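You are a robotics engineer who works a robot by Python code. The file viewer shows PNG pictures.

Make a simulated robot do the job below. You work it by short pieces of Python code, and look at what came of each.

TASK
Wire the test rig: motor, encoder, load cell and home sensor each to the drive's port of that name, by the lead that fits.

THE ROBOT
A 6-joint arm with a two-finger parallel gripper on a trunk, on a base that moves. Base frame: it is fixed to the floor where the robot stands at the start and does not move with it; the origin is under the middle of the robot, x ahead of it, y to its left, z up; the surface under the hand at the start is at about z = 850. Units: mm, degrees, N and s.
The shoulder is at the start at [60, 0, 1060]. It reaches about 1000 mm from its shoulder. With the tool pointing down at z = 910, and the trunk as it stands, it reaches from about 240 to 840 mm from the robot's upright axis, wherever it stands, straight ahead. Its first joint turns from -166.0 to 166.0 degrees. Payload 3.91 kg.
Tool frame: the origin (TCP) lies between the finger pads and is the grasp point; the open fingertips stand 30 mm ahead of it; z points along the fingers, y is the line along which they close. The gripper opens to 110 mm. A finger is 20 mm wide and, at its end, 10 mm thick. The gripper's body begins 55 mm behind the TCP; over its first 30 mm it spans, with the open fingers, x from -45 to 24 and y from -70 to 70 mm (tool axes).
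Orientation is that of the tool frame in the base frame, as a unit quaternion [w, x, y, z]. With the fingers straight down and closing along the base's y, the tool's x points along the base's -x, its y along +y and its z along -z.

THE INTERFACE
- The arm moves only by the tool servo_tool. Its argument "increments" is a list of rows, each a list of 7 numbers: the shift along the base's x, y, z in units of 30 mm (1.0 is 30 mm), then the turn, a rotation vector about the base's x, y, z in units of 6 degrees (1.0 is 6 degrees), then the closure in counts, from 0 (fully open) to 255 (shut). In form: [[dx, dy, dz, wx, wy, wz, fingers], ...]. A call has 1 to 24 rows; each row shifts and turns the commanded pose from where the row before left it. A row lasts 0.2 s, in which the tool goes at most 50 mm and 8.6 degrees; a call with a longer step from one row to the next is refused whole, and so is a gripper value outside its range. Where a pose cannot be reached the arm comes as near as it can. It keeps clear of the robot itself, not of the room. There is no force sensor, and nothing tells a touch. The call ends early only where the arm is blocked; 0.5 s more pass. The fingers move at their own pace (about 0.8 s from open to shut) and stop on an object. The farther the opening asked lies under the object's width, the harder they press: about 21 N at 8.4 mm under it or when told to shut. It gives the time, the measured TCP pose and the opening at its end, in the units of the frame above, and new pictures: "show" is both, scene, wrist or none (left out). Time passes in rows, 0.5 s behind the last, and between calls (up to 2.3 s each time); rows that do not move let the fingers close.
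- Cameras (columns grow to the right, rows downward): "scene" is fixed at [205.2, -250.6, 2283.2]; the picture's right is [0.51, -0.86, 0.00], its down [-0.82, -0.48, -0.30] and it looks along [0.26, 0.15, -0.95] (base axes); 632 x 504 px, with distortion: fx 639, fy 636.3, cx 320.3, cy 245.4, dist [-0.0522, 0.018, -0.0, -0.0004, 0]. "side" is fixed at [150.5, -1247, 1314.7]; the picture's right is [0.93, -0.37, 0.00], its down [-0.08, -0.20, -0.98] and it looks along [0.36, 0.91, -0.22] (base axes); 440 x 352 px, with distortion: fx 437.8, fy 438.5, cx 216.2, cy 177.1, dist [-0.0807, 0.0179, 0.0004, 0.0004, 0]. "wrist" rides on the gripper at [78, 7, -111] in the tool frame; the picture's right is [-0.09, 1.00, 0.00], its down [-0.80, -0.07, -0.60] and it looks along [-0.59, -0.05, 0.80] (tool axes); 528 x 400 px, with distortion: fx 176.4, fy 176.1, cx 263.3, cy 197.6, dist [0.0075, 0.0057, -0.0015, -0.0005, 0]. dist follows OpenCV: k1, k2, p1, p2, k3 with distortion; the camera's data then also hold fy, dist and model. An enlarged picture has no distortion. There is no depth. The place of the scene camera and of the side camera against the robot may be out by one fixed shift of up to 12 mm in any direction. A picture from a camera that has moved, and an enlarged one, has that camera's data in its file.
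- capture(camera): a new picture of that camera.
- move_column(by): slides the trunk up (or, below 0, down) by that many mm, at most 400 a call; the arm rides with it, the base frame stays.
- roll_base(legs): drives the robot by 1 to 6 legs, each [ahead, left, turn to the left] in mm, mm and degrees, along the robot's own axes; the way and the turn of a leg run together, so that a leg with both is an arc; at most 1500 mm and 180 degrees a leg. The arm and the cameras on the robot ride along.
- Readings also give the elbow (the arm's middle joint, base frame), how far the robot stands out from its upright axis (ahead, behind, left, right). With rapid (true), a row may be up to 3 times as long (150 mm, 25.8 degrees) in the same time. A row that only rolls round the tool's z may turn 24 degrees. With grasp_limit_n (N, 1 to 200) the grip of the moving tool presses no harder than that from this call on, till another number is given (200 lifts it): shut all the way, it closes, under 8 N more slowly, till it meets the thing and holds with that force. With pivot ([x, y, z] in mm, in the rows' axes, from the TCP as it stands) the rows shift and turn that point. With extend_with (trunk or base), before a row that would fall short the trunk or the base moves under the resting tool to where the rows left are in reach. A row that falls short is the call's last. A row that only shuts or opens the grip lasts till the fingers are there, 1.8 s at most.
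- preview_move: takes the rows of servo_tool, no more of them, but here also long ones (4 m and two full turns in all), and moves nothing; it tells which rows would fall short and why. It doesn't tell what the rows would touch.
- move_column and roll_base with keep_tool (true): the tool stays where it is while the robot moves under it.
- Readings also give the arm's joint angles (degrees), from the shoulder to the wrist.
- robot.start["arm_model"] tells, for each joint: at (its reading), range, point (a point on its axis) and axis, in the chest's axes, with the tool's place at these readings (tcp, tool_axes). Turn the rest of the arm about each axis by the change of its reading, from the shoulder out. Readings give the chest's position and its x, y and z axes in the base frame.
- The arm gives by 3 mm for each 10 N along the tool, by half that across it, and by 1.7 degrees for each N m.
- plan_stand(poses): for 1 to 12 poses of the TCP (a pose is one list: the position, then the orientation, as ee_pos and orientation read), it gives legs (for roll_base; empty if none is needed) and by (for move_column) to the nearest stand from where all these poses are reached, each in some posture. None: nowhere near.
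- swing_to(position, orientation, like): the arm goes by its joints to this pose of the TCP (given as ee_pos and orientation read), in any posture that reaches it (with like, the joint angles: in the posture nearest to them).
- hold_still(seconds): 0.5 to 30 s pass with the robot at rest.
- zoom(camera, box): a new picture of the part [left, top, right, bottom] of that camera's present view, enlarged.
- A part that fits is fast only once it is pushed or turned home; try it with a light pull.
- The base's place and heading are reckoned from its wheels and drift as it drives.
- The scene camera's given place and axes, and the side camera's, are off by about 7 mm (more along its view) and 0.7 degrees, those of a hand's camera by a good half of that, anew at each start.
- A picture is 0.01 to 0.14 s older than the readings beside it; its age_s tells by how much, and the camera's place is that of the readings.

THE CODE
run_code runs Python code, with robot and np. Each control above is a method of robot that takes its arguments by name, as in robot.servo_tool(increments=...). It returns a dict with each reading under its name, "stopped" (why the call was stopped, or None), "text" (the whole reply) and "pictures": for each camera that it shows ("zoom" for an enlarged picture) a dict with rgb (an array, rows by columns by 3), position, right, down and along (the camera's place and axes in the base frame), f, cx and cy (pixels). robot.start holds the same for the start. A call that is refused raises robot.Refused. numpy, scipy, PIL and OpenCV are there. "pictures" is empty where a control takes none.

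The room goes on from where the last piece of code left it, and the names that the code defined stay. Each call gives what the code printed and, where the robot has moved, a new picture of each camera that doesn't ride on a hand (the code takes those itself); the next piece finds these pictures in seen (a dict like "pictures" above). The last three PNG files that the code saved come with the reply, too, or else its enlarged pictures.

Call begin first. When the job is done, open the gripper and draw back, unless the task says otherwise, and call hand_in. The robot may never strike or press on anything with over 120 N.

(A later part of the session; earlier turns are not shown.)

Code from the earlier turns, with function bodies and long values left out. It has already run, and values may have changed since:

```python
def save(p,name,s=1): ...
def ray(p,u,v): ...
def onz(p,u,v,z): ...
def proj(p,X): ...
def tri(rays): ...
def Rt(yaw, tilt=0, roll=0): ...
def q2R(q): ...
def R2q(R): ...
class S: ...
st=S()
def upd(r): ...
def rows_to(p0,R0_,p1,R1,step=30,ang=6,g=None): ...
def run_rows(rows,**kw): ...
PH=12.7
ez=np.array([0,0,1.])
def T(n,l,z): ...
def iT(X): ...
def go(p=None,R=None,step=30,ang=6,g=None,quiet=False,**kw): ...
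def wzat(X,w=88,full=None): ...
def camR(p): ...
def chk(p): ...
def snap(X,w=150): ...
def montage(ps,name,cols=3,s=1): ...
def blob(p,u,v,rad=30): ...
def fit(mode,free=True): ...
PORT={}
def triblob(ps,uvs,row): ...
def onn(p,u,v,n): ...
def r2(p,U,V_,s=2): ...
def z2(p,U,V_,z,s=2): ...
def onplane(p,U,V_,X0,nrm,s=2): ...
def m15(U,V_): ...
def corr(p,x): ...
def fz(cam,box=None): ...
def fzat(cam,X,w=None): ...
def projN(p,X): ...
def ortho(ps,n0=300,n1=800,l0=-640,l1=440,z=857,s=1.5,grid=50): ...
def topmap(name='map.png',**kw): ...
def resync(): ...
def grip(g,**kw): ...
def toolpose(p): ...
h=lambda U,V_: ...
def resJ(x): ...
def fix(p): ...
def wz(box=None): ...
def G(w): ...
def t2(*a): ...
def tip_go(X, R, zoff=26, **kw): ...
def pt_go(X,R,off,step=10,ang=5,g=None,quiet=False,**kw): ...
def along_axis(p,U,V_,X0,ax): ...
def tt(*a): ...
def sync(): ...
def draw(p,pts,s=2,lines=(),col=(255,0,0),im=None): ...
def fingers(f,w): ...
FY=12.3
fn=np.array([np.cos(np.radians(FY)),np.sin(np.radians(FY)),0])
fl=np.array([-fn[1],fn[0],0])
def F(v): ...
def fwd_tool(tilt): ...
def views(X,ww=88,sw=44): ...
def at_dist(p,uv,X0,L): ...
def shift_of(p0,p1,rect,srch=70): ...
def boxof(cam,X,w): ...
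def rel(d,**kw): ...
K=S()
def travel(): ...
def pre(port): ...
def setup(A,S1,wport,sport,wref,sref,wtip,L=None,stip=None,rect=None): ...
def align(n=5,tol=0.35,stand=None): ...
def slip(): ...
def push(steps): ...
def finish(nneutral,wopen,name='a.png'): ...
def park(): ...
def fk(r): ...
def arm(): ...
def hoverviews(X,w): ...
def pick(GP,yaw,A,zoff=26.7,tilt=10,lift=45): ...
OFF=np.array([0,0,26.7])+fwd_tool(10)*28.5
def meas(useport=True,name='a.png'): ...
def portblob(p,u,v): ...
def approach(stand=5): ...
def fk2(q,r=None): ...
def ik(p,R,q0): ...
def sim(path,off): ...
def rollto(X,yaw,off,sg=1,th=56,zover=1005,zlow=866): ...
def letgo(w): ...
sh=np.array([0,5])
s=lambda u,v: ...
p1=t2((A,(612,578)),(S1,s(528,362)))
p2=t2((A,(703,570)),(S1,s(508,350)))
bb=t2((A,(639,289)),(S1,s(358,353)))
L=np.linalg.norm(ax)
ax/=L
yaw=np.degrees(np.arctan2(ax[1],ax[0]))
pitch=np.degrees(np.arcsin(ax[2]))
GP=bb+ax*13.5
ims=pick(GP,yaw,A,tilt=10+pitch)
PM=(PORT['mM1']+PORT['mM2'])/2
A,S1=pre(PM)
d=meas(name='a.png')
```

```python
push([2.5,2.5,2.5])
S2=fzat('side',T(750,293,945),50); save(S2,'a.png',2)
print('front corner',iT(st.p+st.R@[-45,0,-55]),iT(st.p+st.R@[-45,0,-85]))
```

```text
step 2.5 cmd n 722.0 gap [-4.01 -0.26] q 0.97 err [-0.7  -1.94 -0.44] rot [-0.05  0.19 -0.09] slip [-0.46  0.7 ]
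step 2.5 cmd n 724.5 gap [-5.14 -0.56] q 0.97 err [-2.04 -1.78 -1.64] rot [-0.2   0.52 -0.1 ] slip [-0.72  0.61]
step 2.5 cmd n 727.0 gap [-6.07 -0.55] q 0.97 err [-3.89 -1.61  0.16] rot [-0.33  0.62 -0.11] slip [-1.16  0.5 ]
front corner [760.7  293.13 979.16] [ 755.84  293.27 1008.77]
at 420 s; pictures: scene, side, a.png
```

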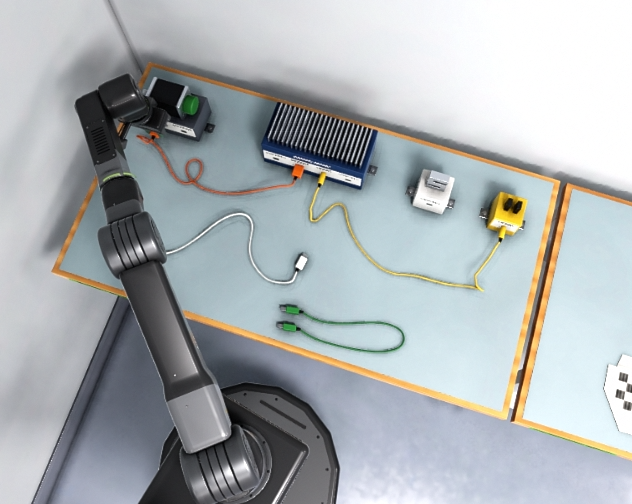

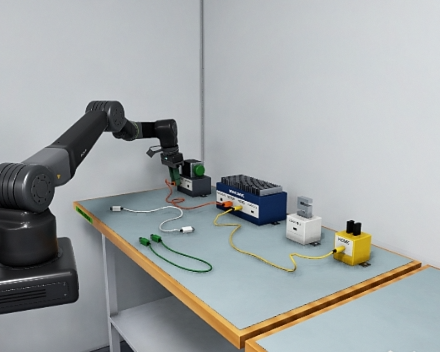

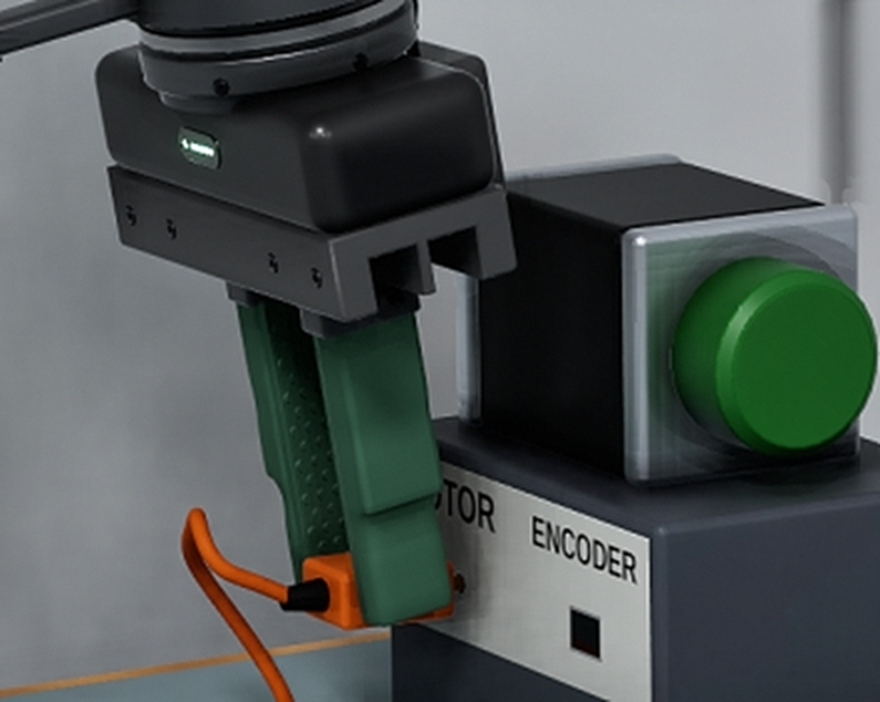

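```python
pt_go(st.cp+st.cR@OFF-fn*3,Rt(FY+0.8,10),OFF-fwd_tool(10)*3,step=1,quiet=True)
push([2,2,2,2])
meas(False,'a.png')
```

```text
step 2 cmd n 729.0 gap [-9.92 -0.38] q 0.98 err [-1.55 -1.01 -0.94] rot [-0.39  0.6  -0.21] slip [-1.35  0.42]
step 2 cmd n 731.0 gap [-10.65  -0.22] q 0.98 err [-3.66 -1.5  -1.04] rot [-0.11  0.17 -0.2 ] slip [-1.39  0.32]
step 2 cmd n 733.0 gap [-10.76   0.07] q 0.97 err [-5.56 -1.52 -1.24] rot [-0.11  0.17 -0.2 ] slip [-1.44 -1.51]
step 2 cmd n 735.0 gap [-10.76   0.06] q 0.97 err [-7.56 -1.52 -1.24] rot [-0.11  0.17 -0.2 ] slip [-1.53 -1.61]
port-tip(no blob) [-10.31   0.51   0.43] [0.37, 0.37] q 0.97
at 423 s; pictures: scene, side, a.png
```

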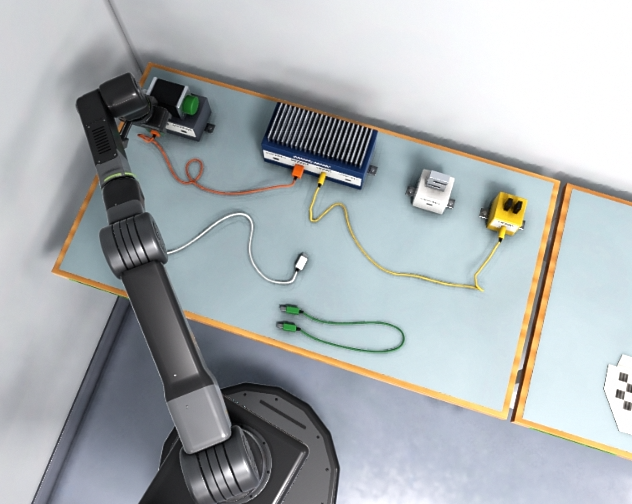

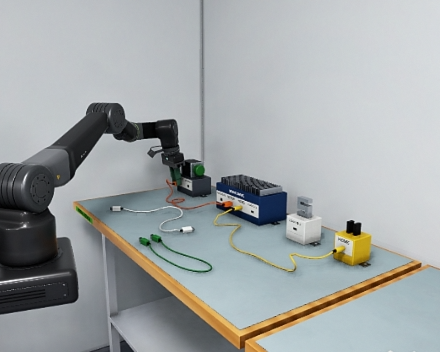

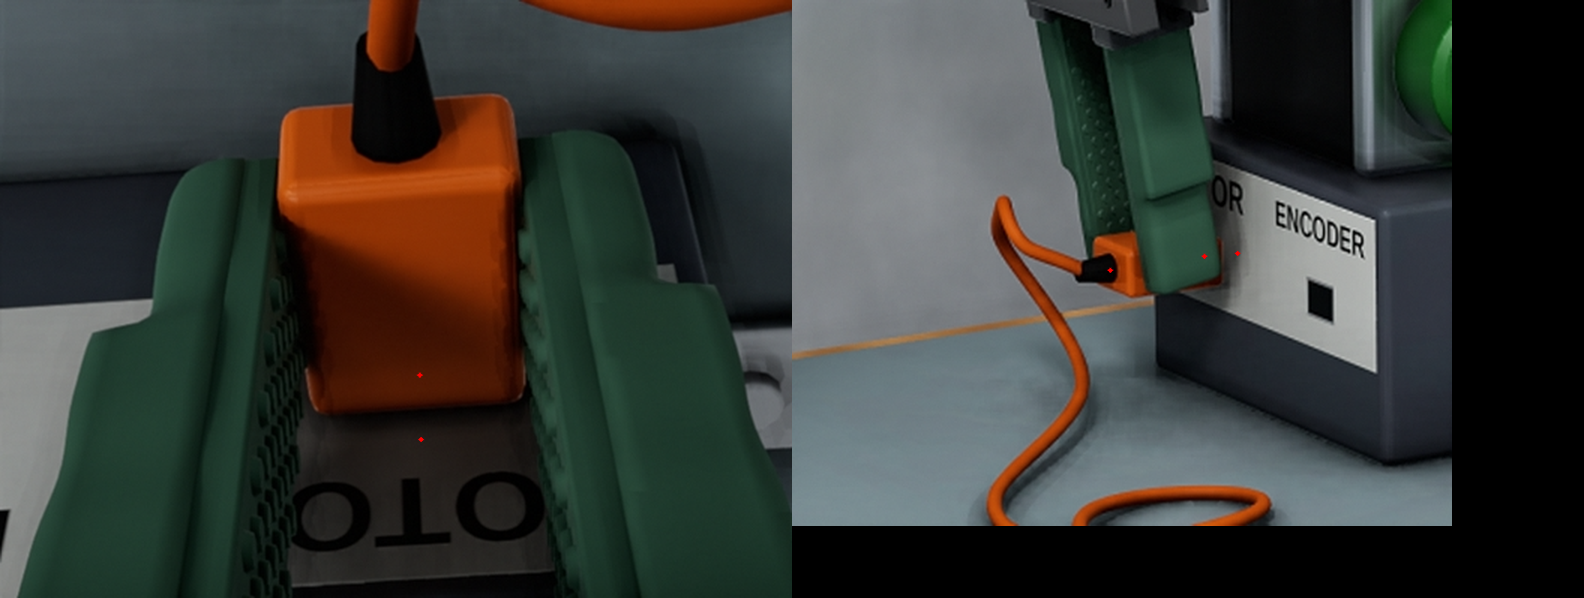

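```python
push([726.5-st.cp@fn,-2.3,5.3,-2.8])
print(grip(G(32)))
go(st.cp-st.cR[:,2]*45-fn*5,step=8,quiet=True)
rel([-15,0,15],quiet=True)
S1=fz('side',K.sbox); A=wzat(K.port-fn*20,100)
rel([-30,0,60],quiet=True); sync()
montage([S1,A],'a.png',2,1.5)
park(); topmap(l0=-450,s=1.3)
```

```text
step -8.533308609343749 cmd n 726.5 gap [-10.75   0.09] q 0.97 err [ 0.95 -1.62 -1.24] rot [-0.11  0.17 -0.2 ] slip [-1.36 -1.66]
step -2.3 cmd n 724.2 gap [-10.73   0.23] q 0.97 err [ 3.13 -1.7  -1.34] rot [ 0.02 -0.04 -0.08] slip [-1.35 -1.62]
step 5.3 cmd n 729.5 gap [-10.75   0.06] q 0.97 err [-2.03 -1.52 -1.24] rot [-0.1   0.17 -0.31] slip [-1.73 -1.65]
step -2.8 cmd n 726.7 gap [-10.73   0.11] q 0.97 err [ 0.77 -1.52 -1.24] rot [-0.24  0.27 -0.21] slip [-1.74 -1.82]
32.2
at 436 s; pictures: scene, side, a.png, map.png
```

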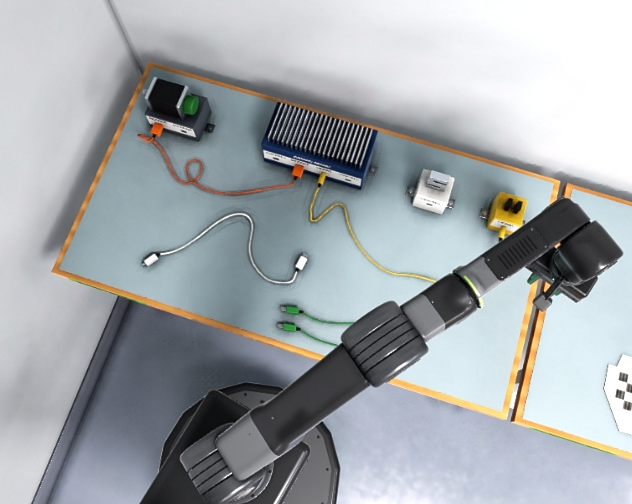

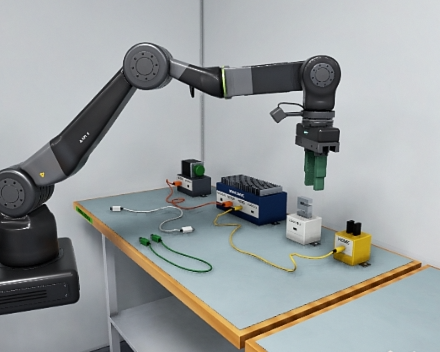

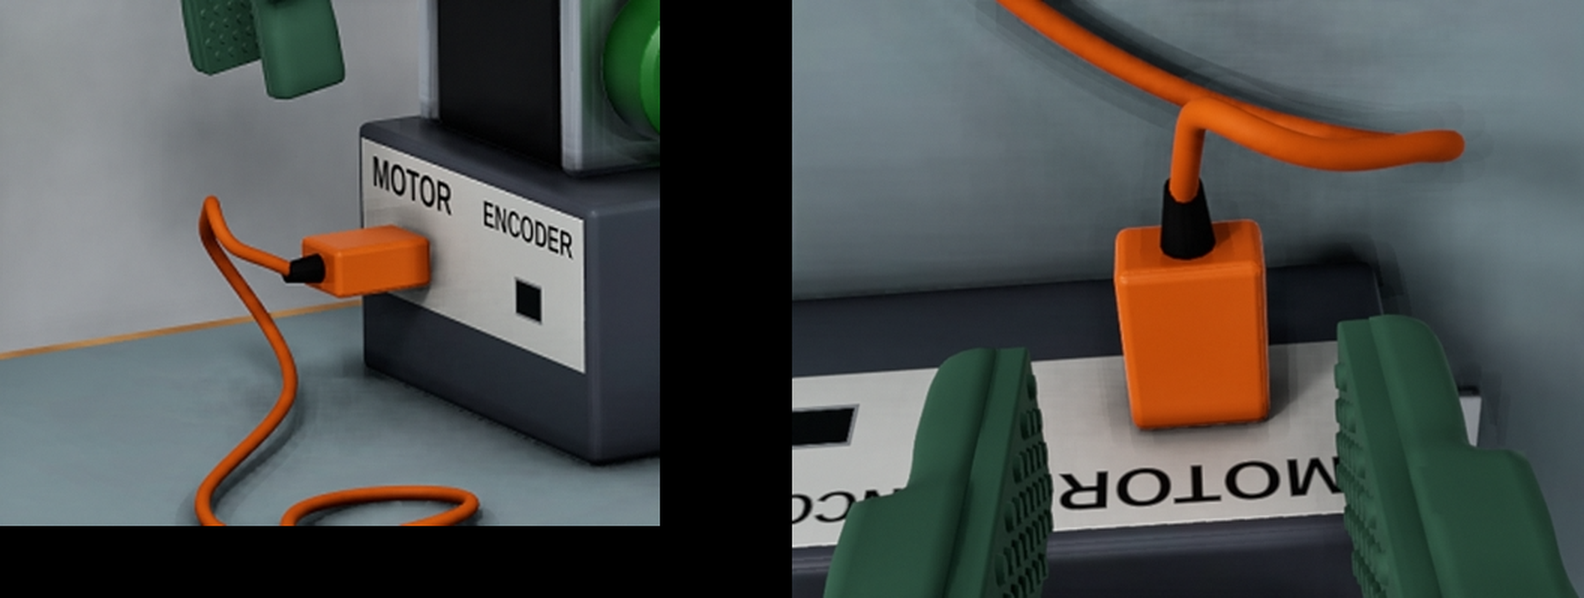

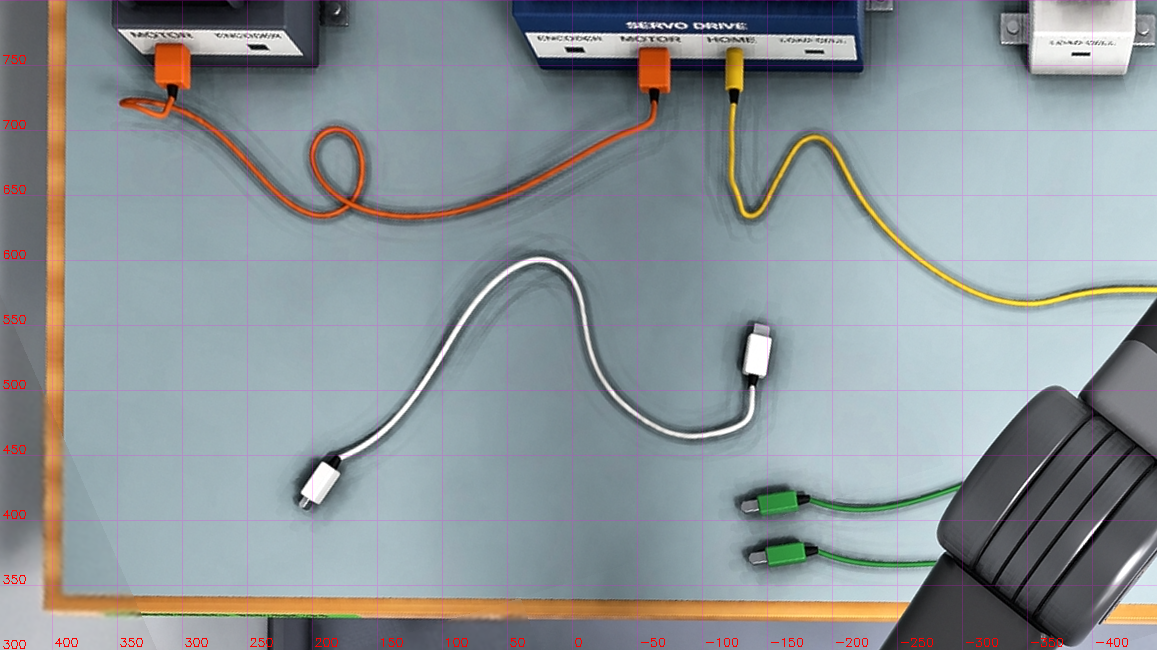

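```python
go(T(520,-143,1000),Rt(PH-5,15),step=40,g=G(30),quiet=True)
tip_go(T(525,-143,910),Rt(PH-5,15),zoff=27.5,step=15,quiet=True); sync()
tip_go(T(525,-143,878),Rt(PH-5,15),zoff=27.5,step=8)
A,S1=hoverviews(T(527,-143,856),30)
```

```text
cmdT [ 517.91 -142.38  904.56] errT [-2.19  0.02  1.54] rot [-0.   -0.09  0.28] w 30.2 j [-22.4, 38.7, 0.0, 107.9, -11.2, 19.1, 24.5]
[array([500.3 , 277.05]), array([421.79, 227.12]), array([404.71, 321.43]), array([327.63, 270.33])]
at 442 s; pictures: scene, side, a.png, b.png
```

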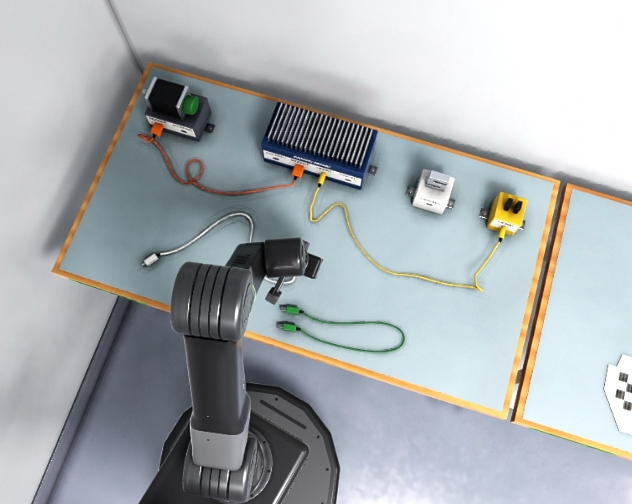

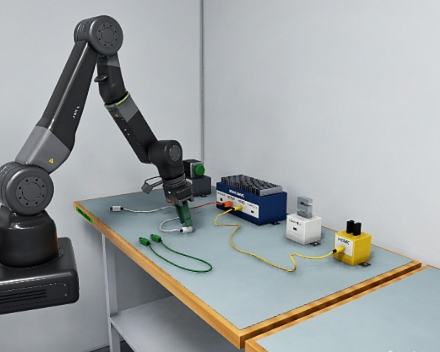

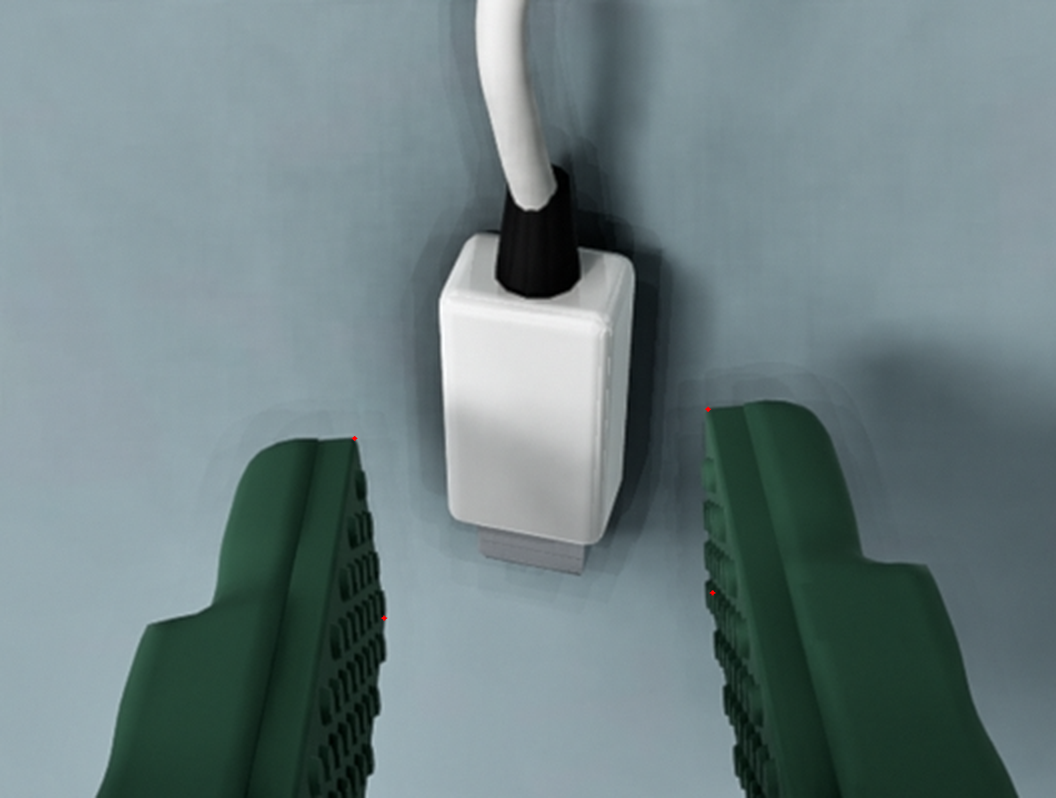

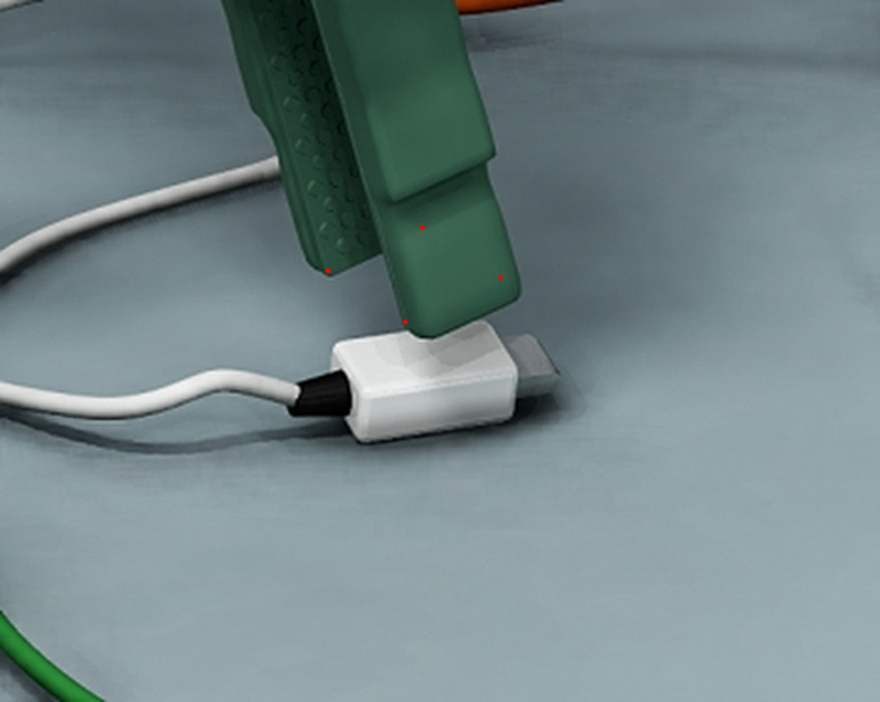

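```python
sh=np.array([-1,-5])
bb=t2((A,(538,270)),(S1,s(344,393))); tp_=t2((A,(531,565)),(S1,s(546,358)))
ax=tp_-bb; L=np.linalg.norm(ax); ax/=L; yaw=np.degrees(np.arctan2(ax[1],ax[0])); pitch=np.degrees(np.arcsin(ax[2])); print(L,yaw-PH,pitch)
GP=bb+ax*13; GP[2]-=1.0; print(iT(GP))
ims=pick(GP,yaw,A,zoff=27.5,tilt=15,lift=60); montage(ims,'c.png',3)
OFF=np.array([0,0,27.5])+fwd_tool(15)*26.5
pt_go(PORT['lc']-fn*70+ez*25,Rt(FY,15),OFF,step=8,quiet=True)
pt_go(PORT['lc']-fn*35,Rt(FY,15),OFF,step=8,quiet=True); sync()
pt_go(PORT['lc']-fn*15,Rt(FY,15),OFF,step=6)
A,S1=pre(PORT['lc'])
```

```text
[ 509.86 -139.41  857.86] [0.1, 0.1]
[ 547.71 -146.38  859.19] [0.29, 0.29]
38.512424334921256 -10.431124785010216 1.9859462413982425
[ 522.63 -141.77  857.31]
cmdT [ 515.63 -140.48  883.87] errT [ 1.48 -1.17 -1.77] rot [ 0.06  0.05 -0.06] w 30.2 j [-22.8, 42.2, 0.0, 109.0, -19.6, 15.6, 38.8]
w 16.4
cmdT [ 697.48 -388.52  915.71] errT [ 0.62 -1.19  0.29] rot [ 0.1   0.22 -0.01] w 16.3 j [4.3, 57.8, 0.0, 59.3, 5.7, 48.8, -20.0]
at 458 s; pictures: scene, side, c.png, a.png, b.png
```

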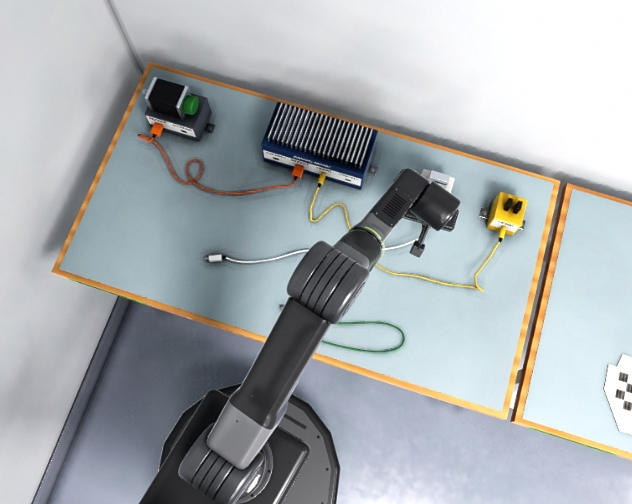

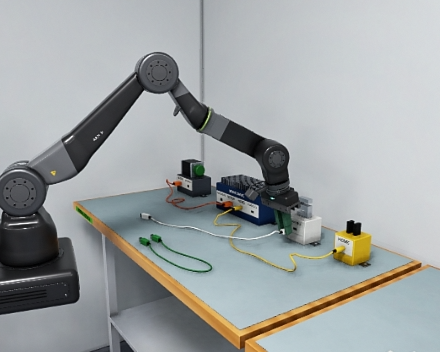

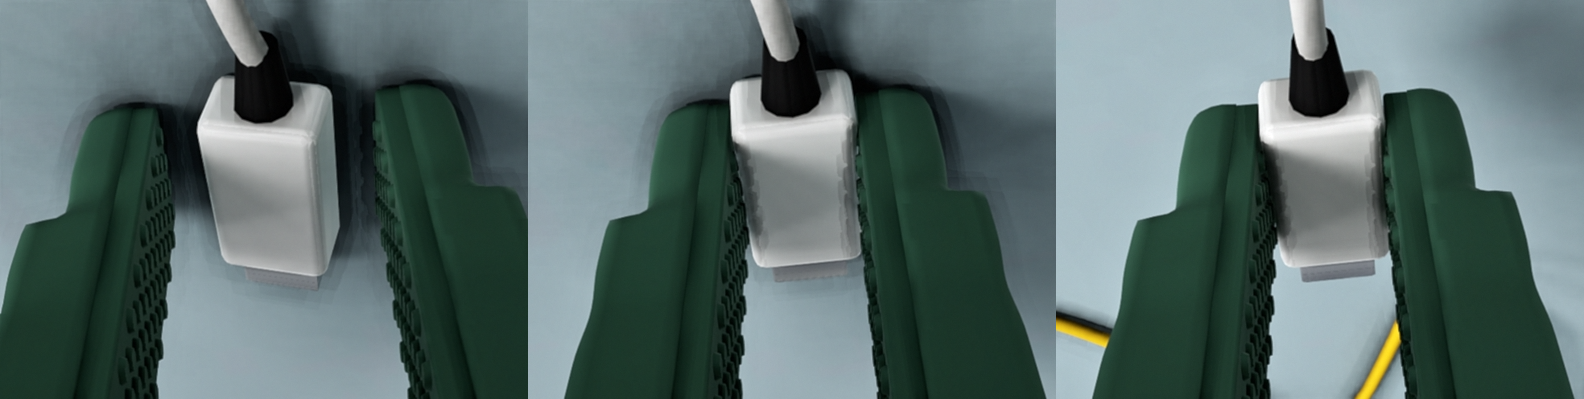

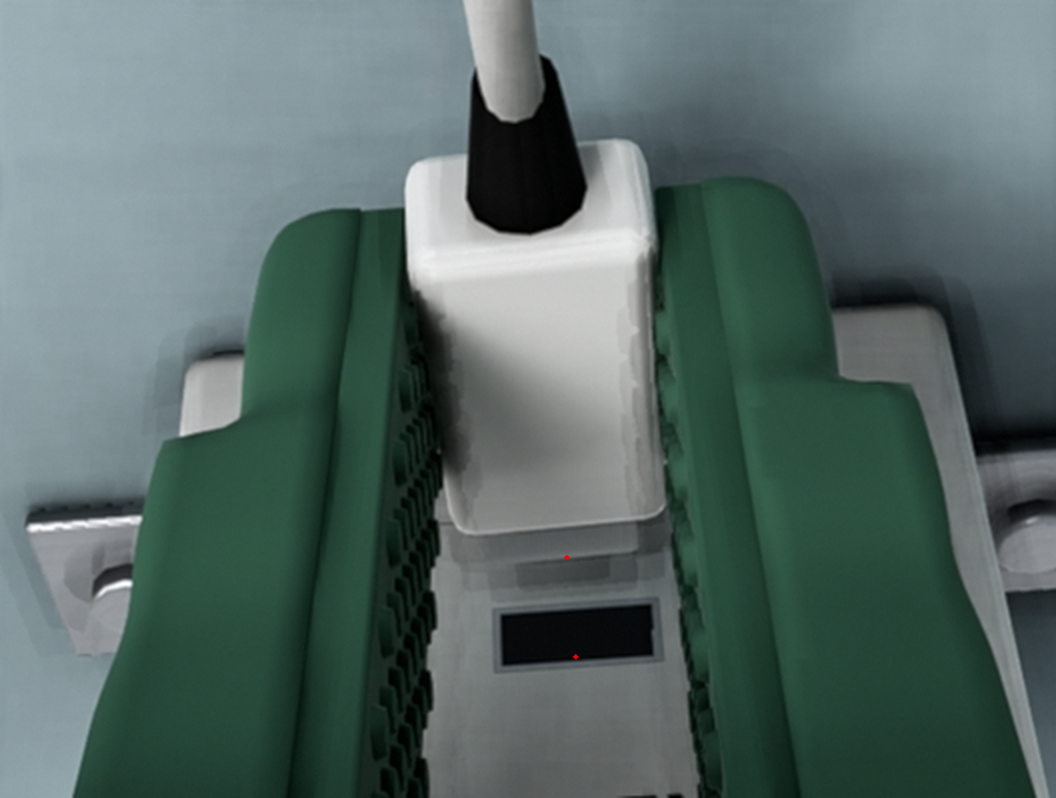

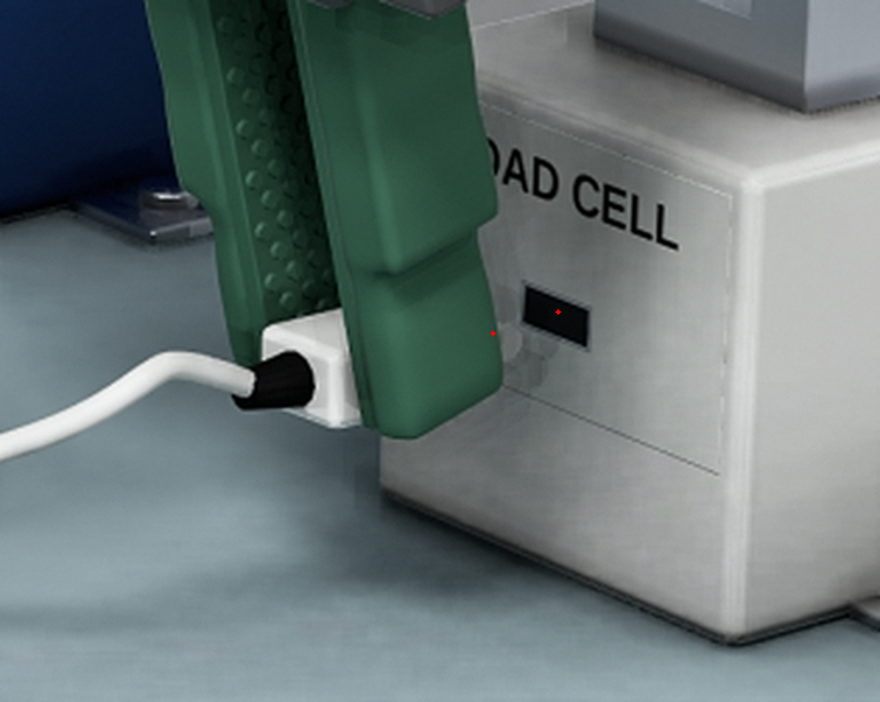

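```python
K.holes=[0]
d=setup(A,S1,(577,634.5),(556.5,316),(526,193),(300,379),(563.5,550.5),39.0,None,(262,325,440,440))
print('port size',np.linalg.norm(onplane(A,500,640,K.Pq,fn)-onplane(A,653,630,K.Pq,fn)),np.linalg.norm(onplane(A,576,608,K.Pq,fn)-onplane(A,578,661,K.Pq,fn)))
Tt=K.Pq-fn*d[0]-fl*d[1]-ez*d[2]
a=onplane(A,491,564,Tt,fn); b=onplane(A,637,552,Tt,fn); print('blade edge',F(b-a))
a=onplane(A,500,613,K.Pq,fn); b=onplane(A,651,603.5,K.Pq,fn); print('port edge',F(b-a))
Rr=Tt-A['Rt']@K.tipv
print('boot end',F(t2((A,(512,88)),(S1,(243,392)))-Rr))
```

```text
[ 745.62 -388.69  887.94] [0.65, 0.65]
[ 694.04 -388.93  888.56] [0.85, 0.85]
by length: port-tip [12.59  0.28  0.24] yaw 0.45735195077034435 pitch -1.2662848248652065
port size 13.518183154351837 5.821949343799926
blade edge [ 0.   12.17 -0.14]
port edge [-0.   13.47  0.15]
[ 683.79 -388.8   889.06] [0.19, 0.19]
boot end [-10.24   0.06   0.5 ]
at 458 s; pictures: none, as the robot has not moved
```

```python
pt_go(st.cp+st.cR@OFF+fn*3+fl*0.28+ez*0.24,Rt(FY-0.3,16,1.0),OFF,step=1.5,quiet=True)
d=approach(6)
rel([1.5,d[1]*0.6,d[2]*0.6],step=1,quiet=True); d=meas(name='a.png')
```

```text
port-tip [ 9.26  0.2  -0.08] [0.64, 0.64] [0.45, 0.45] q 0.99
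port-tip [ 5.98  0.89 -0.51] [0.77, 0.77] [0.56, 0.56] q 0.99
port-tip [ 4.56 -0.18  0.6 ] [1.09, 1.09] [0.63, 0.63] q 0.99
at 461 s; pictures: scene, side, a.png
```

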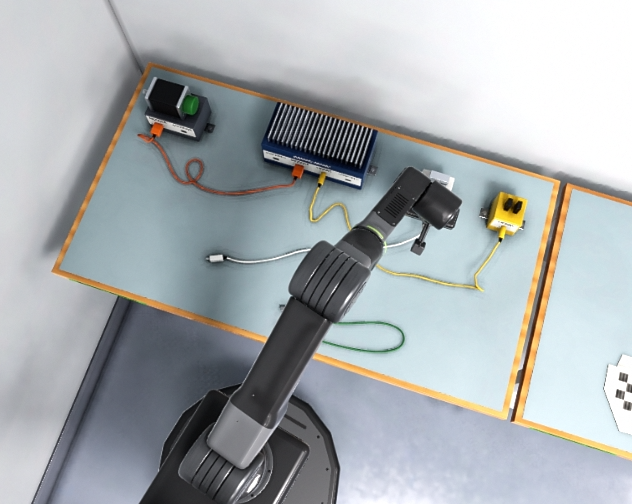

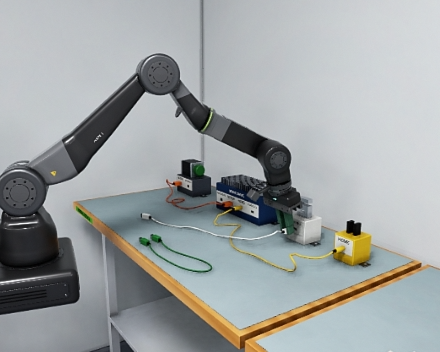

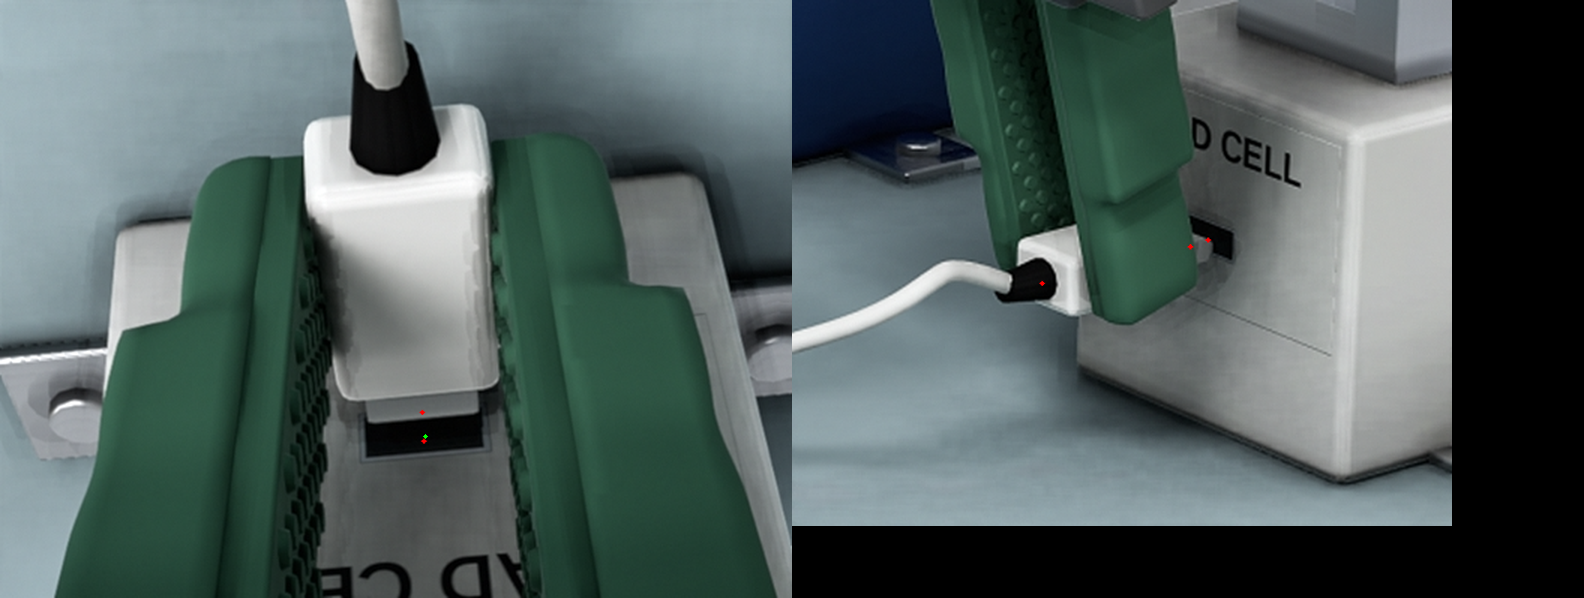

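```python
push([2,2.5,2.5,2.5])
meas(False,'a.png')
```

```text
step 2 cmd n 709.5 gap [1.33 0.05] q 0.99 err [ 1.06 -2.75  1.99] rot [0.18 0.19 0.11] slip [-0.01  0.06]
step 2.5 cmd n 712.0 gap [-0.99  0.09] q 0.99 err [ 0.84 -1.2  -0.01] rot [0.18 0.19 0.11] slip [0.01 0.07]
step 2.5 cmd n 714.5 gap [-2.43 -0.31] q 0.99 err [ 1.22 -0.19  0.79] rot [ 0.06  0.41 -0.01] slip [0.04 0.07]
step 2.5 cmd n 717.0 gap [-3.78 -0.35] q 0.99 err [-0.37 -1.21  0.79] rot [ 0.03  0.65 -0.02] slip [0.01 0.06]
port-tip(no blob) [-2.29  0.94 -0.17] [0.62, 0.62] q 0.99
at 464 s; pictures: scene, side, a.png
```

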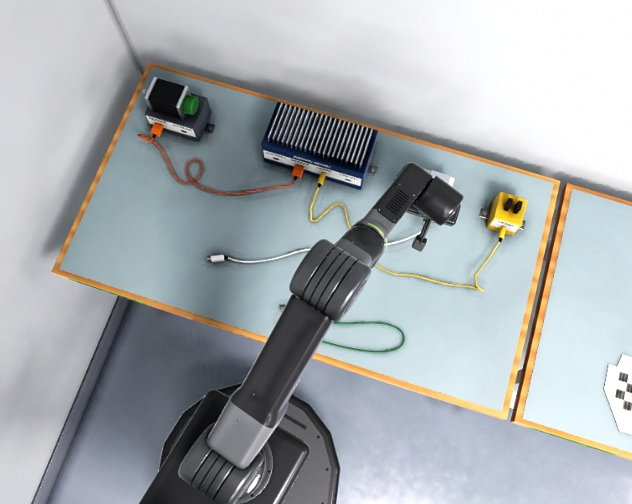

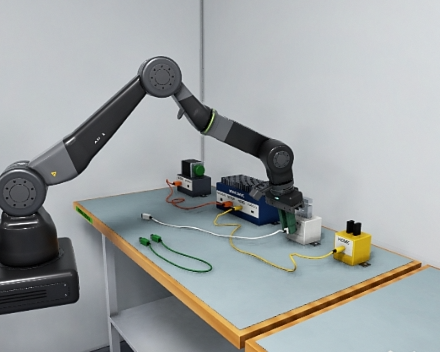

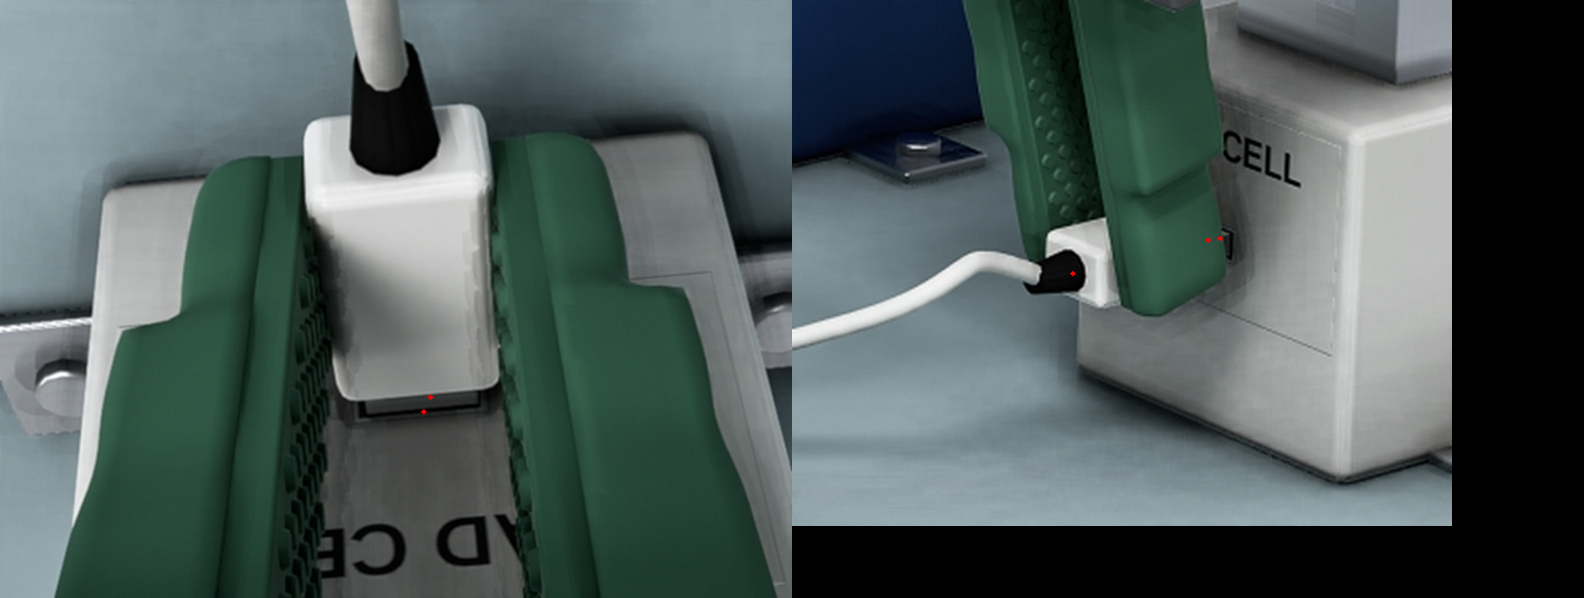

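```python
push([2.5,2.5,2.5,2,2])
meas(False,'a.png')
```

```text
step 2.5 cmd n 719.5 gap [-4.61 -0.48] q 0.98 err [-1.6  -1.48  0.89] rot [ 0.03  0.88 -0.13] slip [-0.03  0.04]
step 2.5 cmd n 722.0 gap [-7.75 -0.51] q 0.98 err [-0.79 -2.72  0.29] rot [-0.07  0.75 -0.14] slip [-0.07  0.08]
step 2.5 cmd n 724.5 gap [-9.68 -0.43] q 0.98 err [-2.1  -1.03  0.49] rot [-0.06  0.76 -0.26] slip [-0.01  0.06]
step 2 cmd n 726.5 gap [-9.83 -0.42] q 0.98 err [-4.03 -1.15  0.49] rot [ 0.01  0.87 -0.01] slip [0.06 0.03]
step 2 cmd n 728.5 gap [-9.91 -0.46] q 0.99 err [-5.93 -1.17  0.59] rot [-0.    0.99 -0.01] slip [-0.19 -0.05]
port-tip(no blob) [-7.87  1.26 -0.07] [0.89, 0.89] q 0.99
at 467 s; pictures: scene, side, a.png
```

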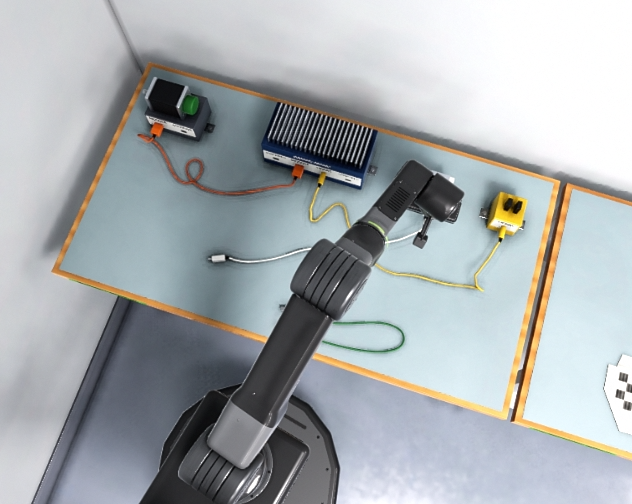

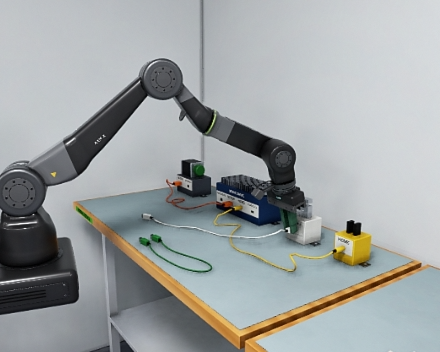

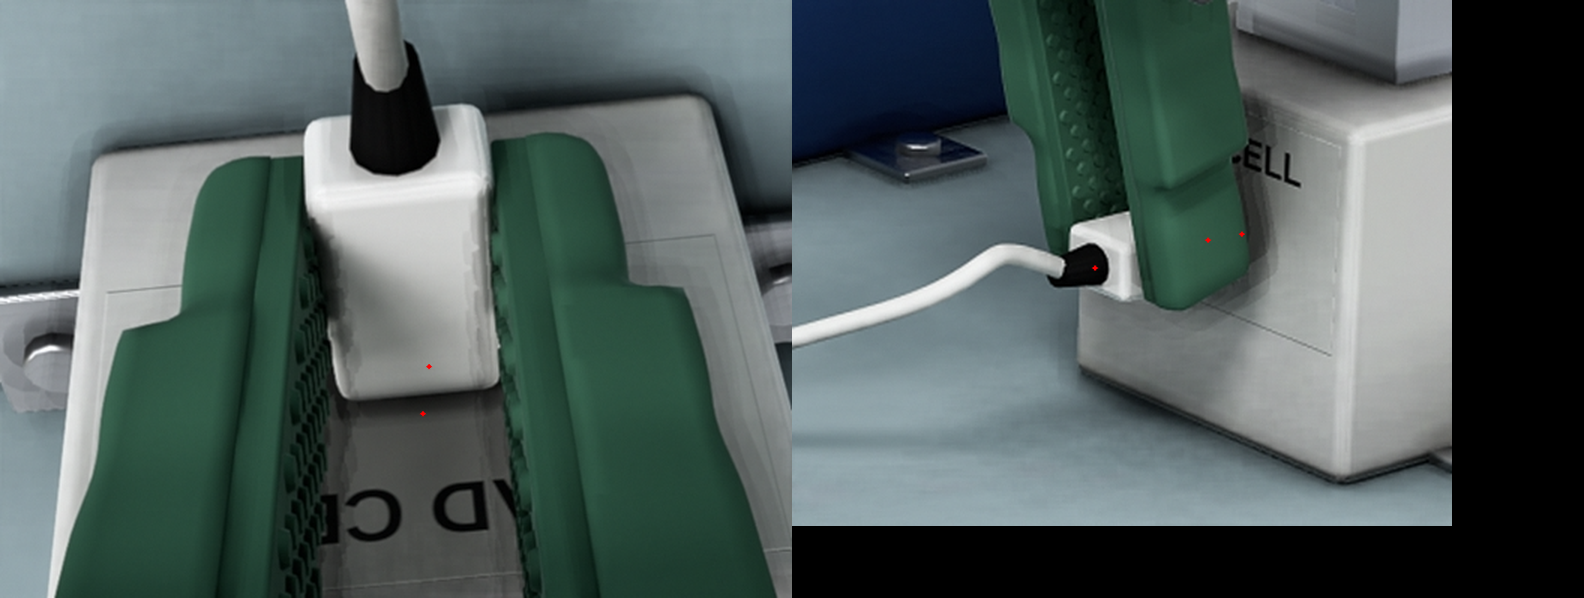

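```python
finish(720.9,28)
park(); topmap(l0=-450,s=1.3)
```

```text
step -7.581283488453437 cmd n 720.9 gap [-9.94 -0.13] q 0.99 err [ 1.36 -1.11  0.29] rot [ 0.06  0.41 -0.01] slip [-0.37 -0.04]
step -2.3 cmd n 718.6 gap [-9.85  0.09] q 0.98 err [ 3.46 -1.06  0.09] rot [-0.01 -0.06 -0.04] slip [-0.43 -0.  ]
step 6.8 cmd n 725.4 gap [-9.93 -0.39] q 0.99 err [-2.95 -1.15  0.49] rot [ 0.15  0.78 -0.11] slip [-0.26 -0.08]
step -4.2 cmd n 721.2 gap [-9.94 -0.16] q 0.99 err [ 1.06 -1.11  0.29] rot [-0.02  0.29 -0.14] slip [-0.37 -0.02]
28.4
at 477 s; pictures: scene, side, a.png, map.png
```

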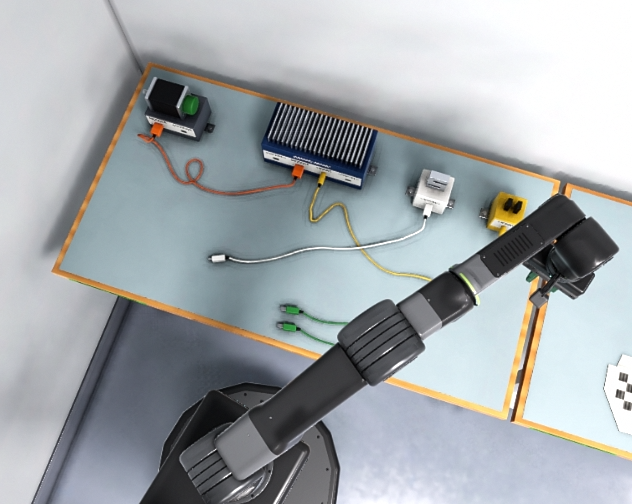

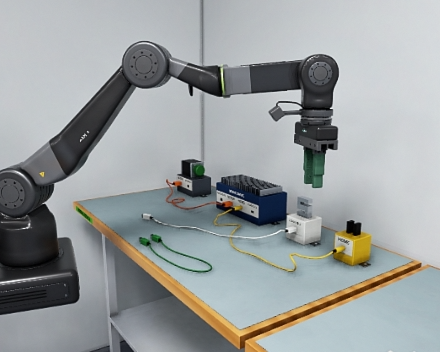

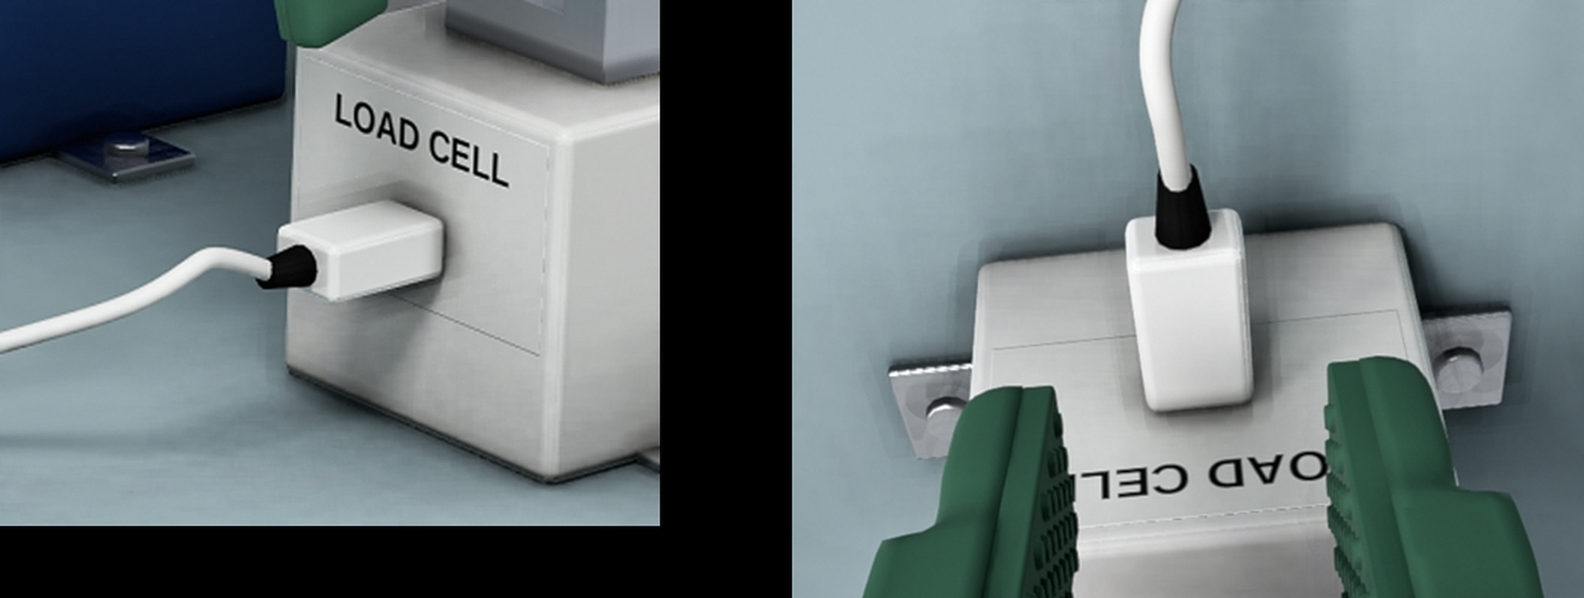

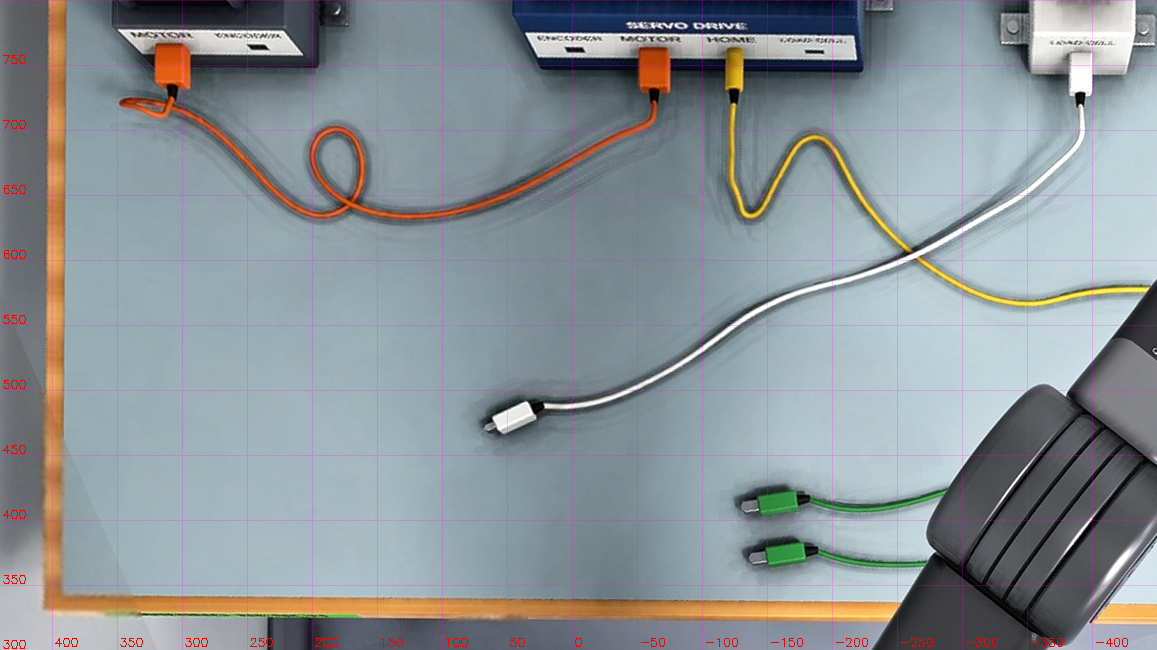

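```python
go(T(480,-100,1050),Rt(PH+40,0),step=40,g=G(22),quiet=True)
go(T(471,62,945),Rt(PH+114,0),quiet=True); sync()
go(T(471,62,910),Rt(PH+114,0),step=8)
A,S1=hoverviews(T(476,50,858),22)
```

```text
cmdT [471.  62. 910.] errT [0.13 0.35 0.5 ] rot [-0.1  -0.2  -0.19] w 22.1 j [-47.2, 41.1, 0.0, 96.1, -0.2, 42.6, -79.2]
[array([384.78, 246.64]), array([303.27, 276.5 ]), array([460.19, 261.67]), array([379.13, 291.94])]
at 486 s; pictures: scene, side, a.png, b.png
```

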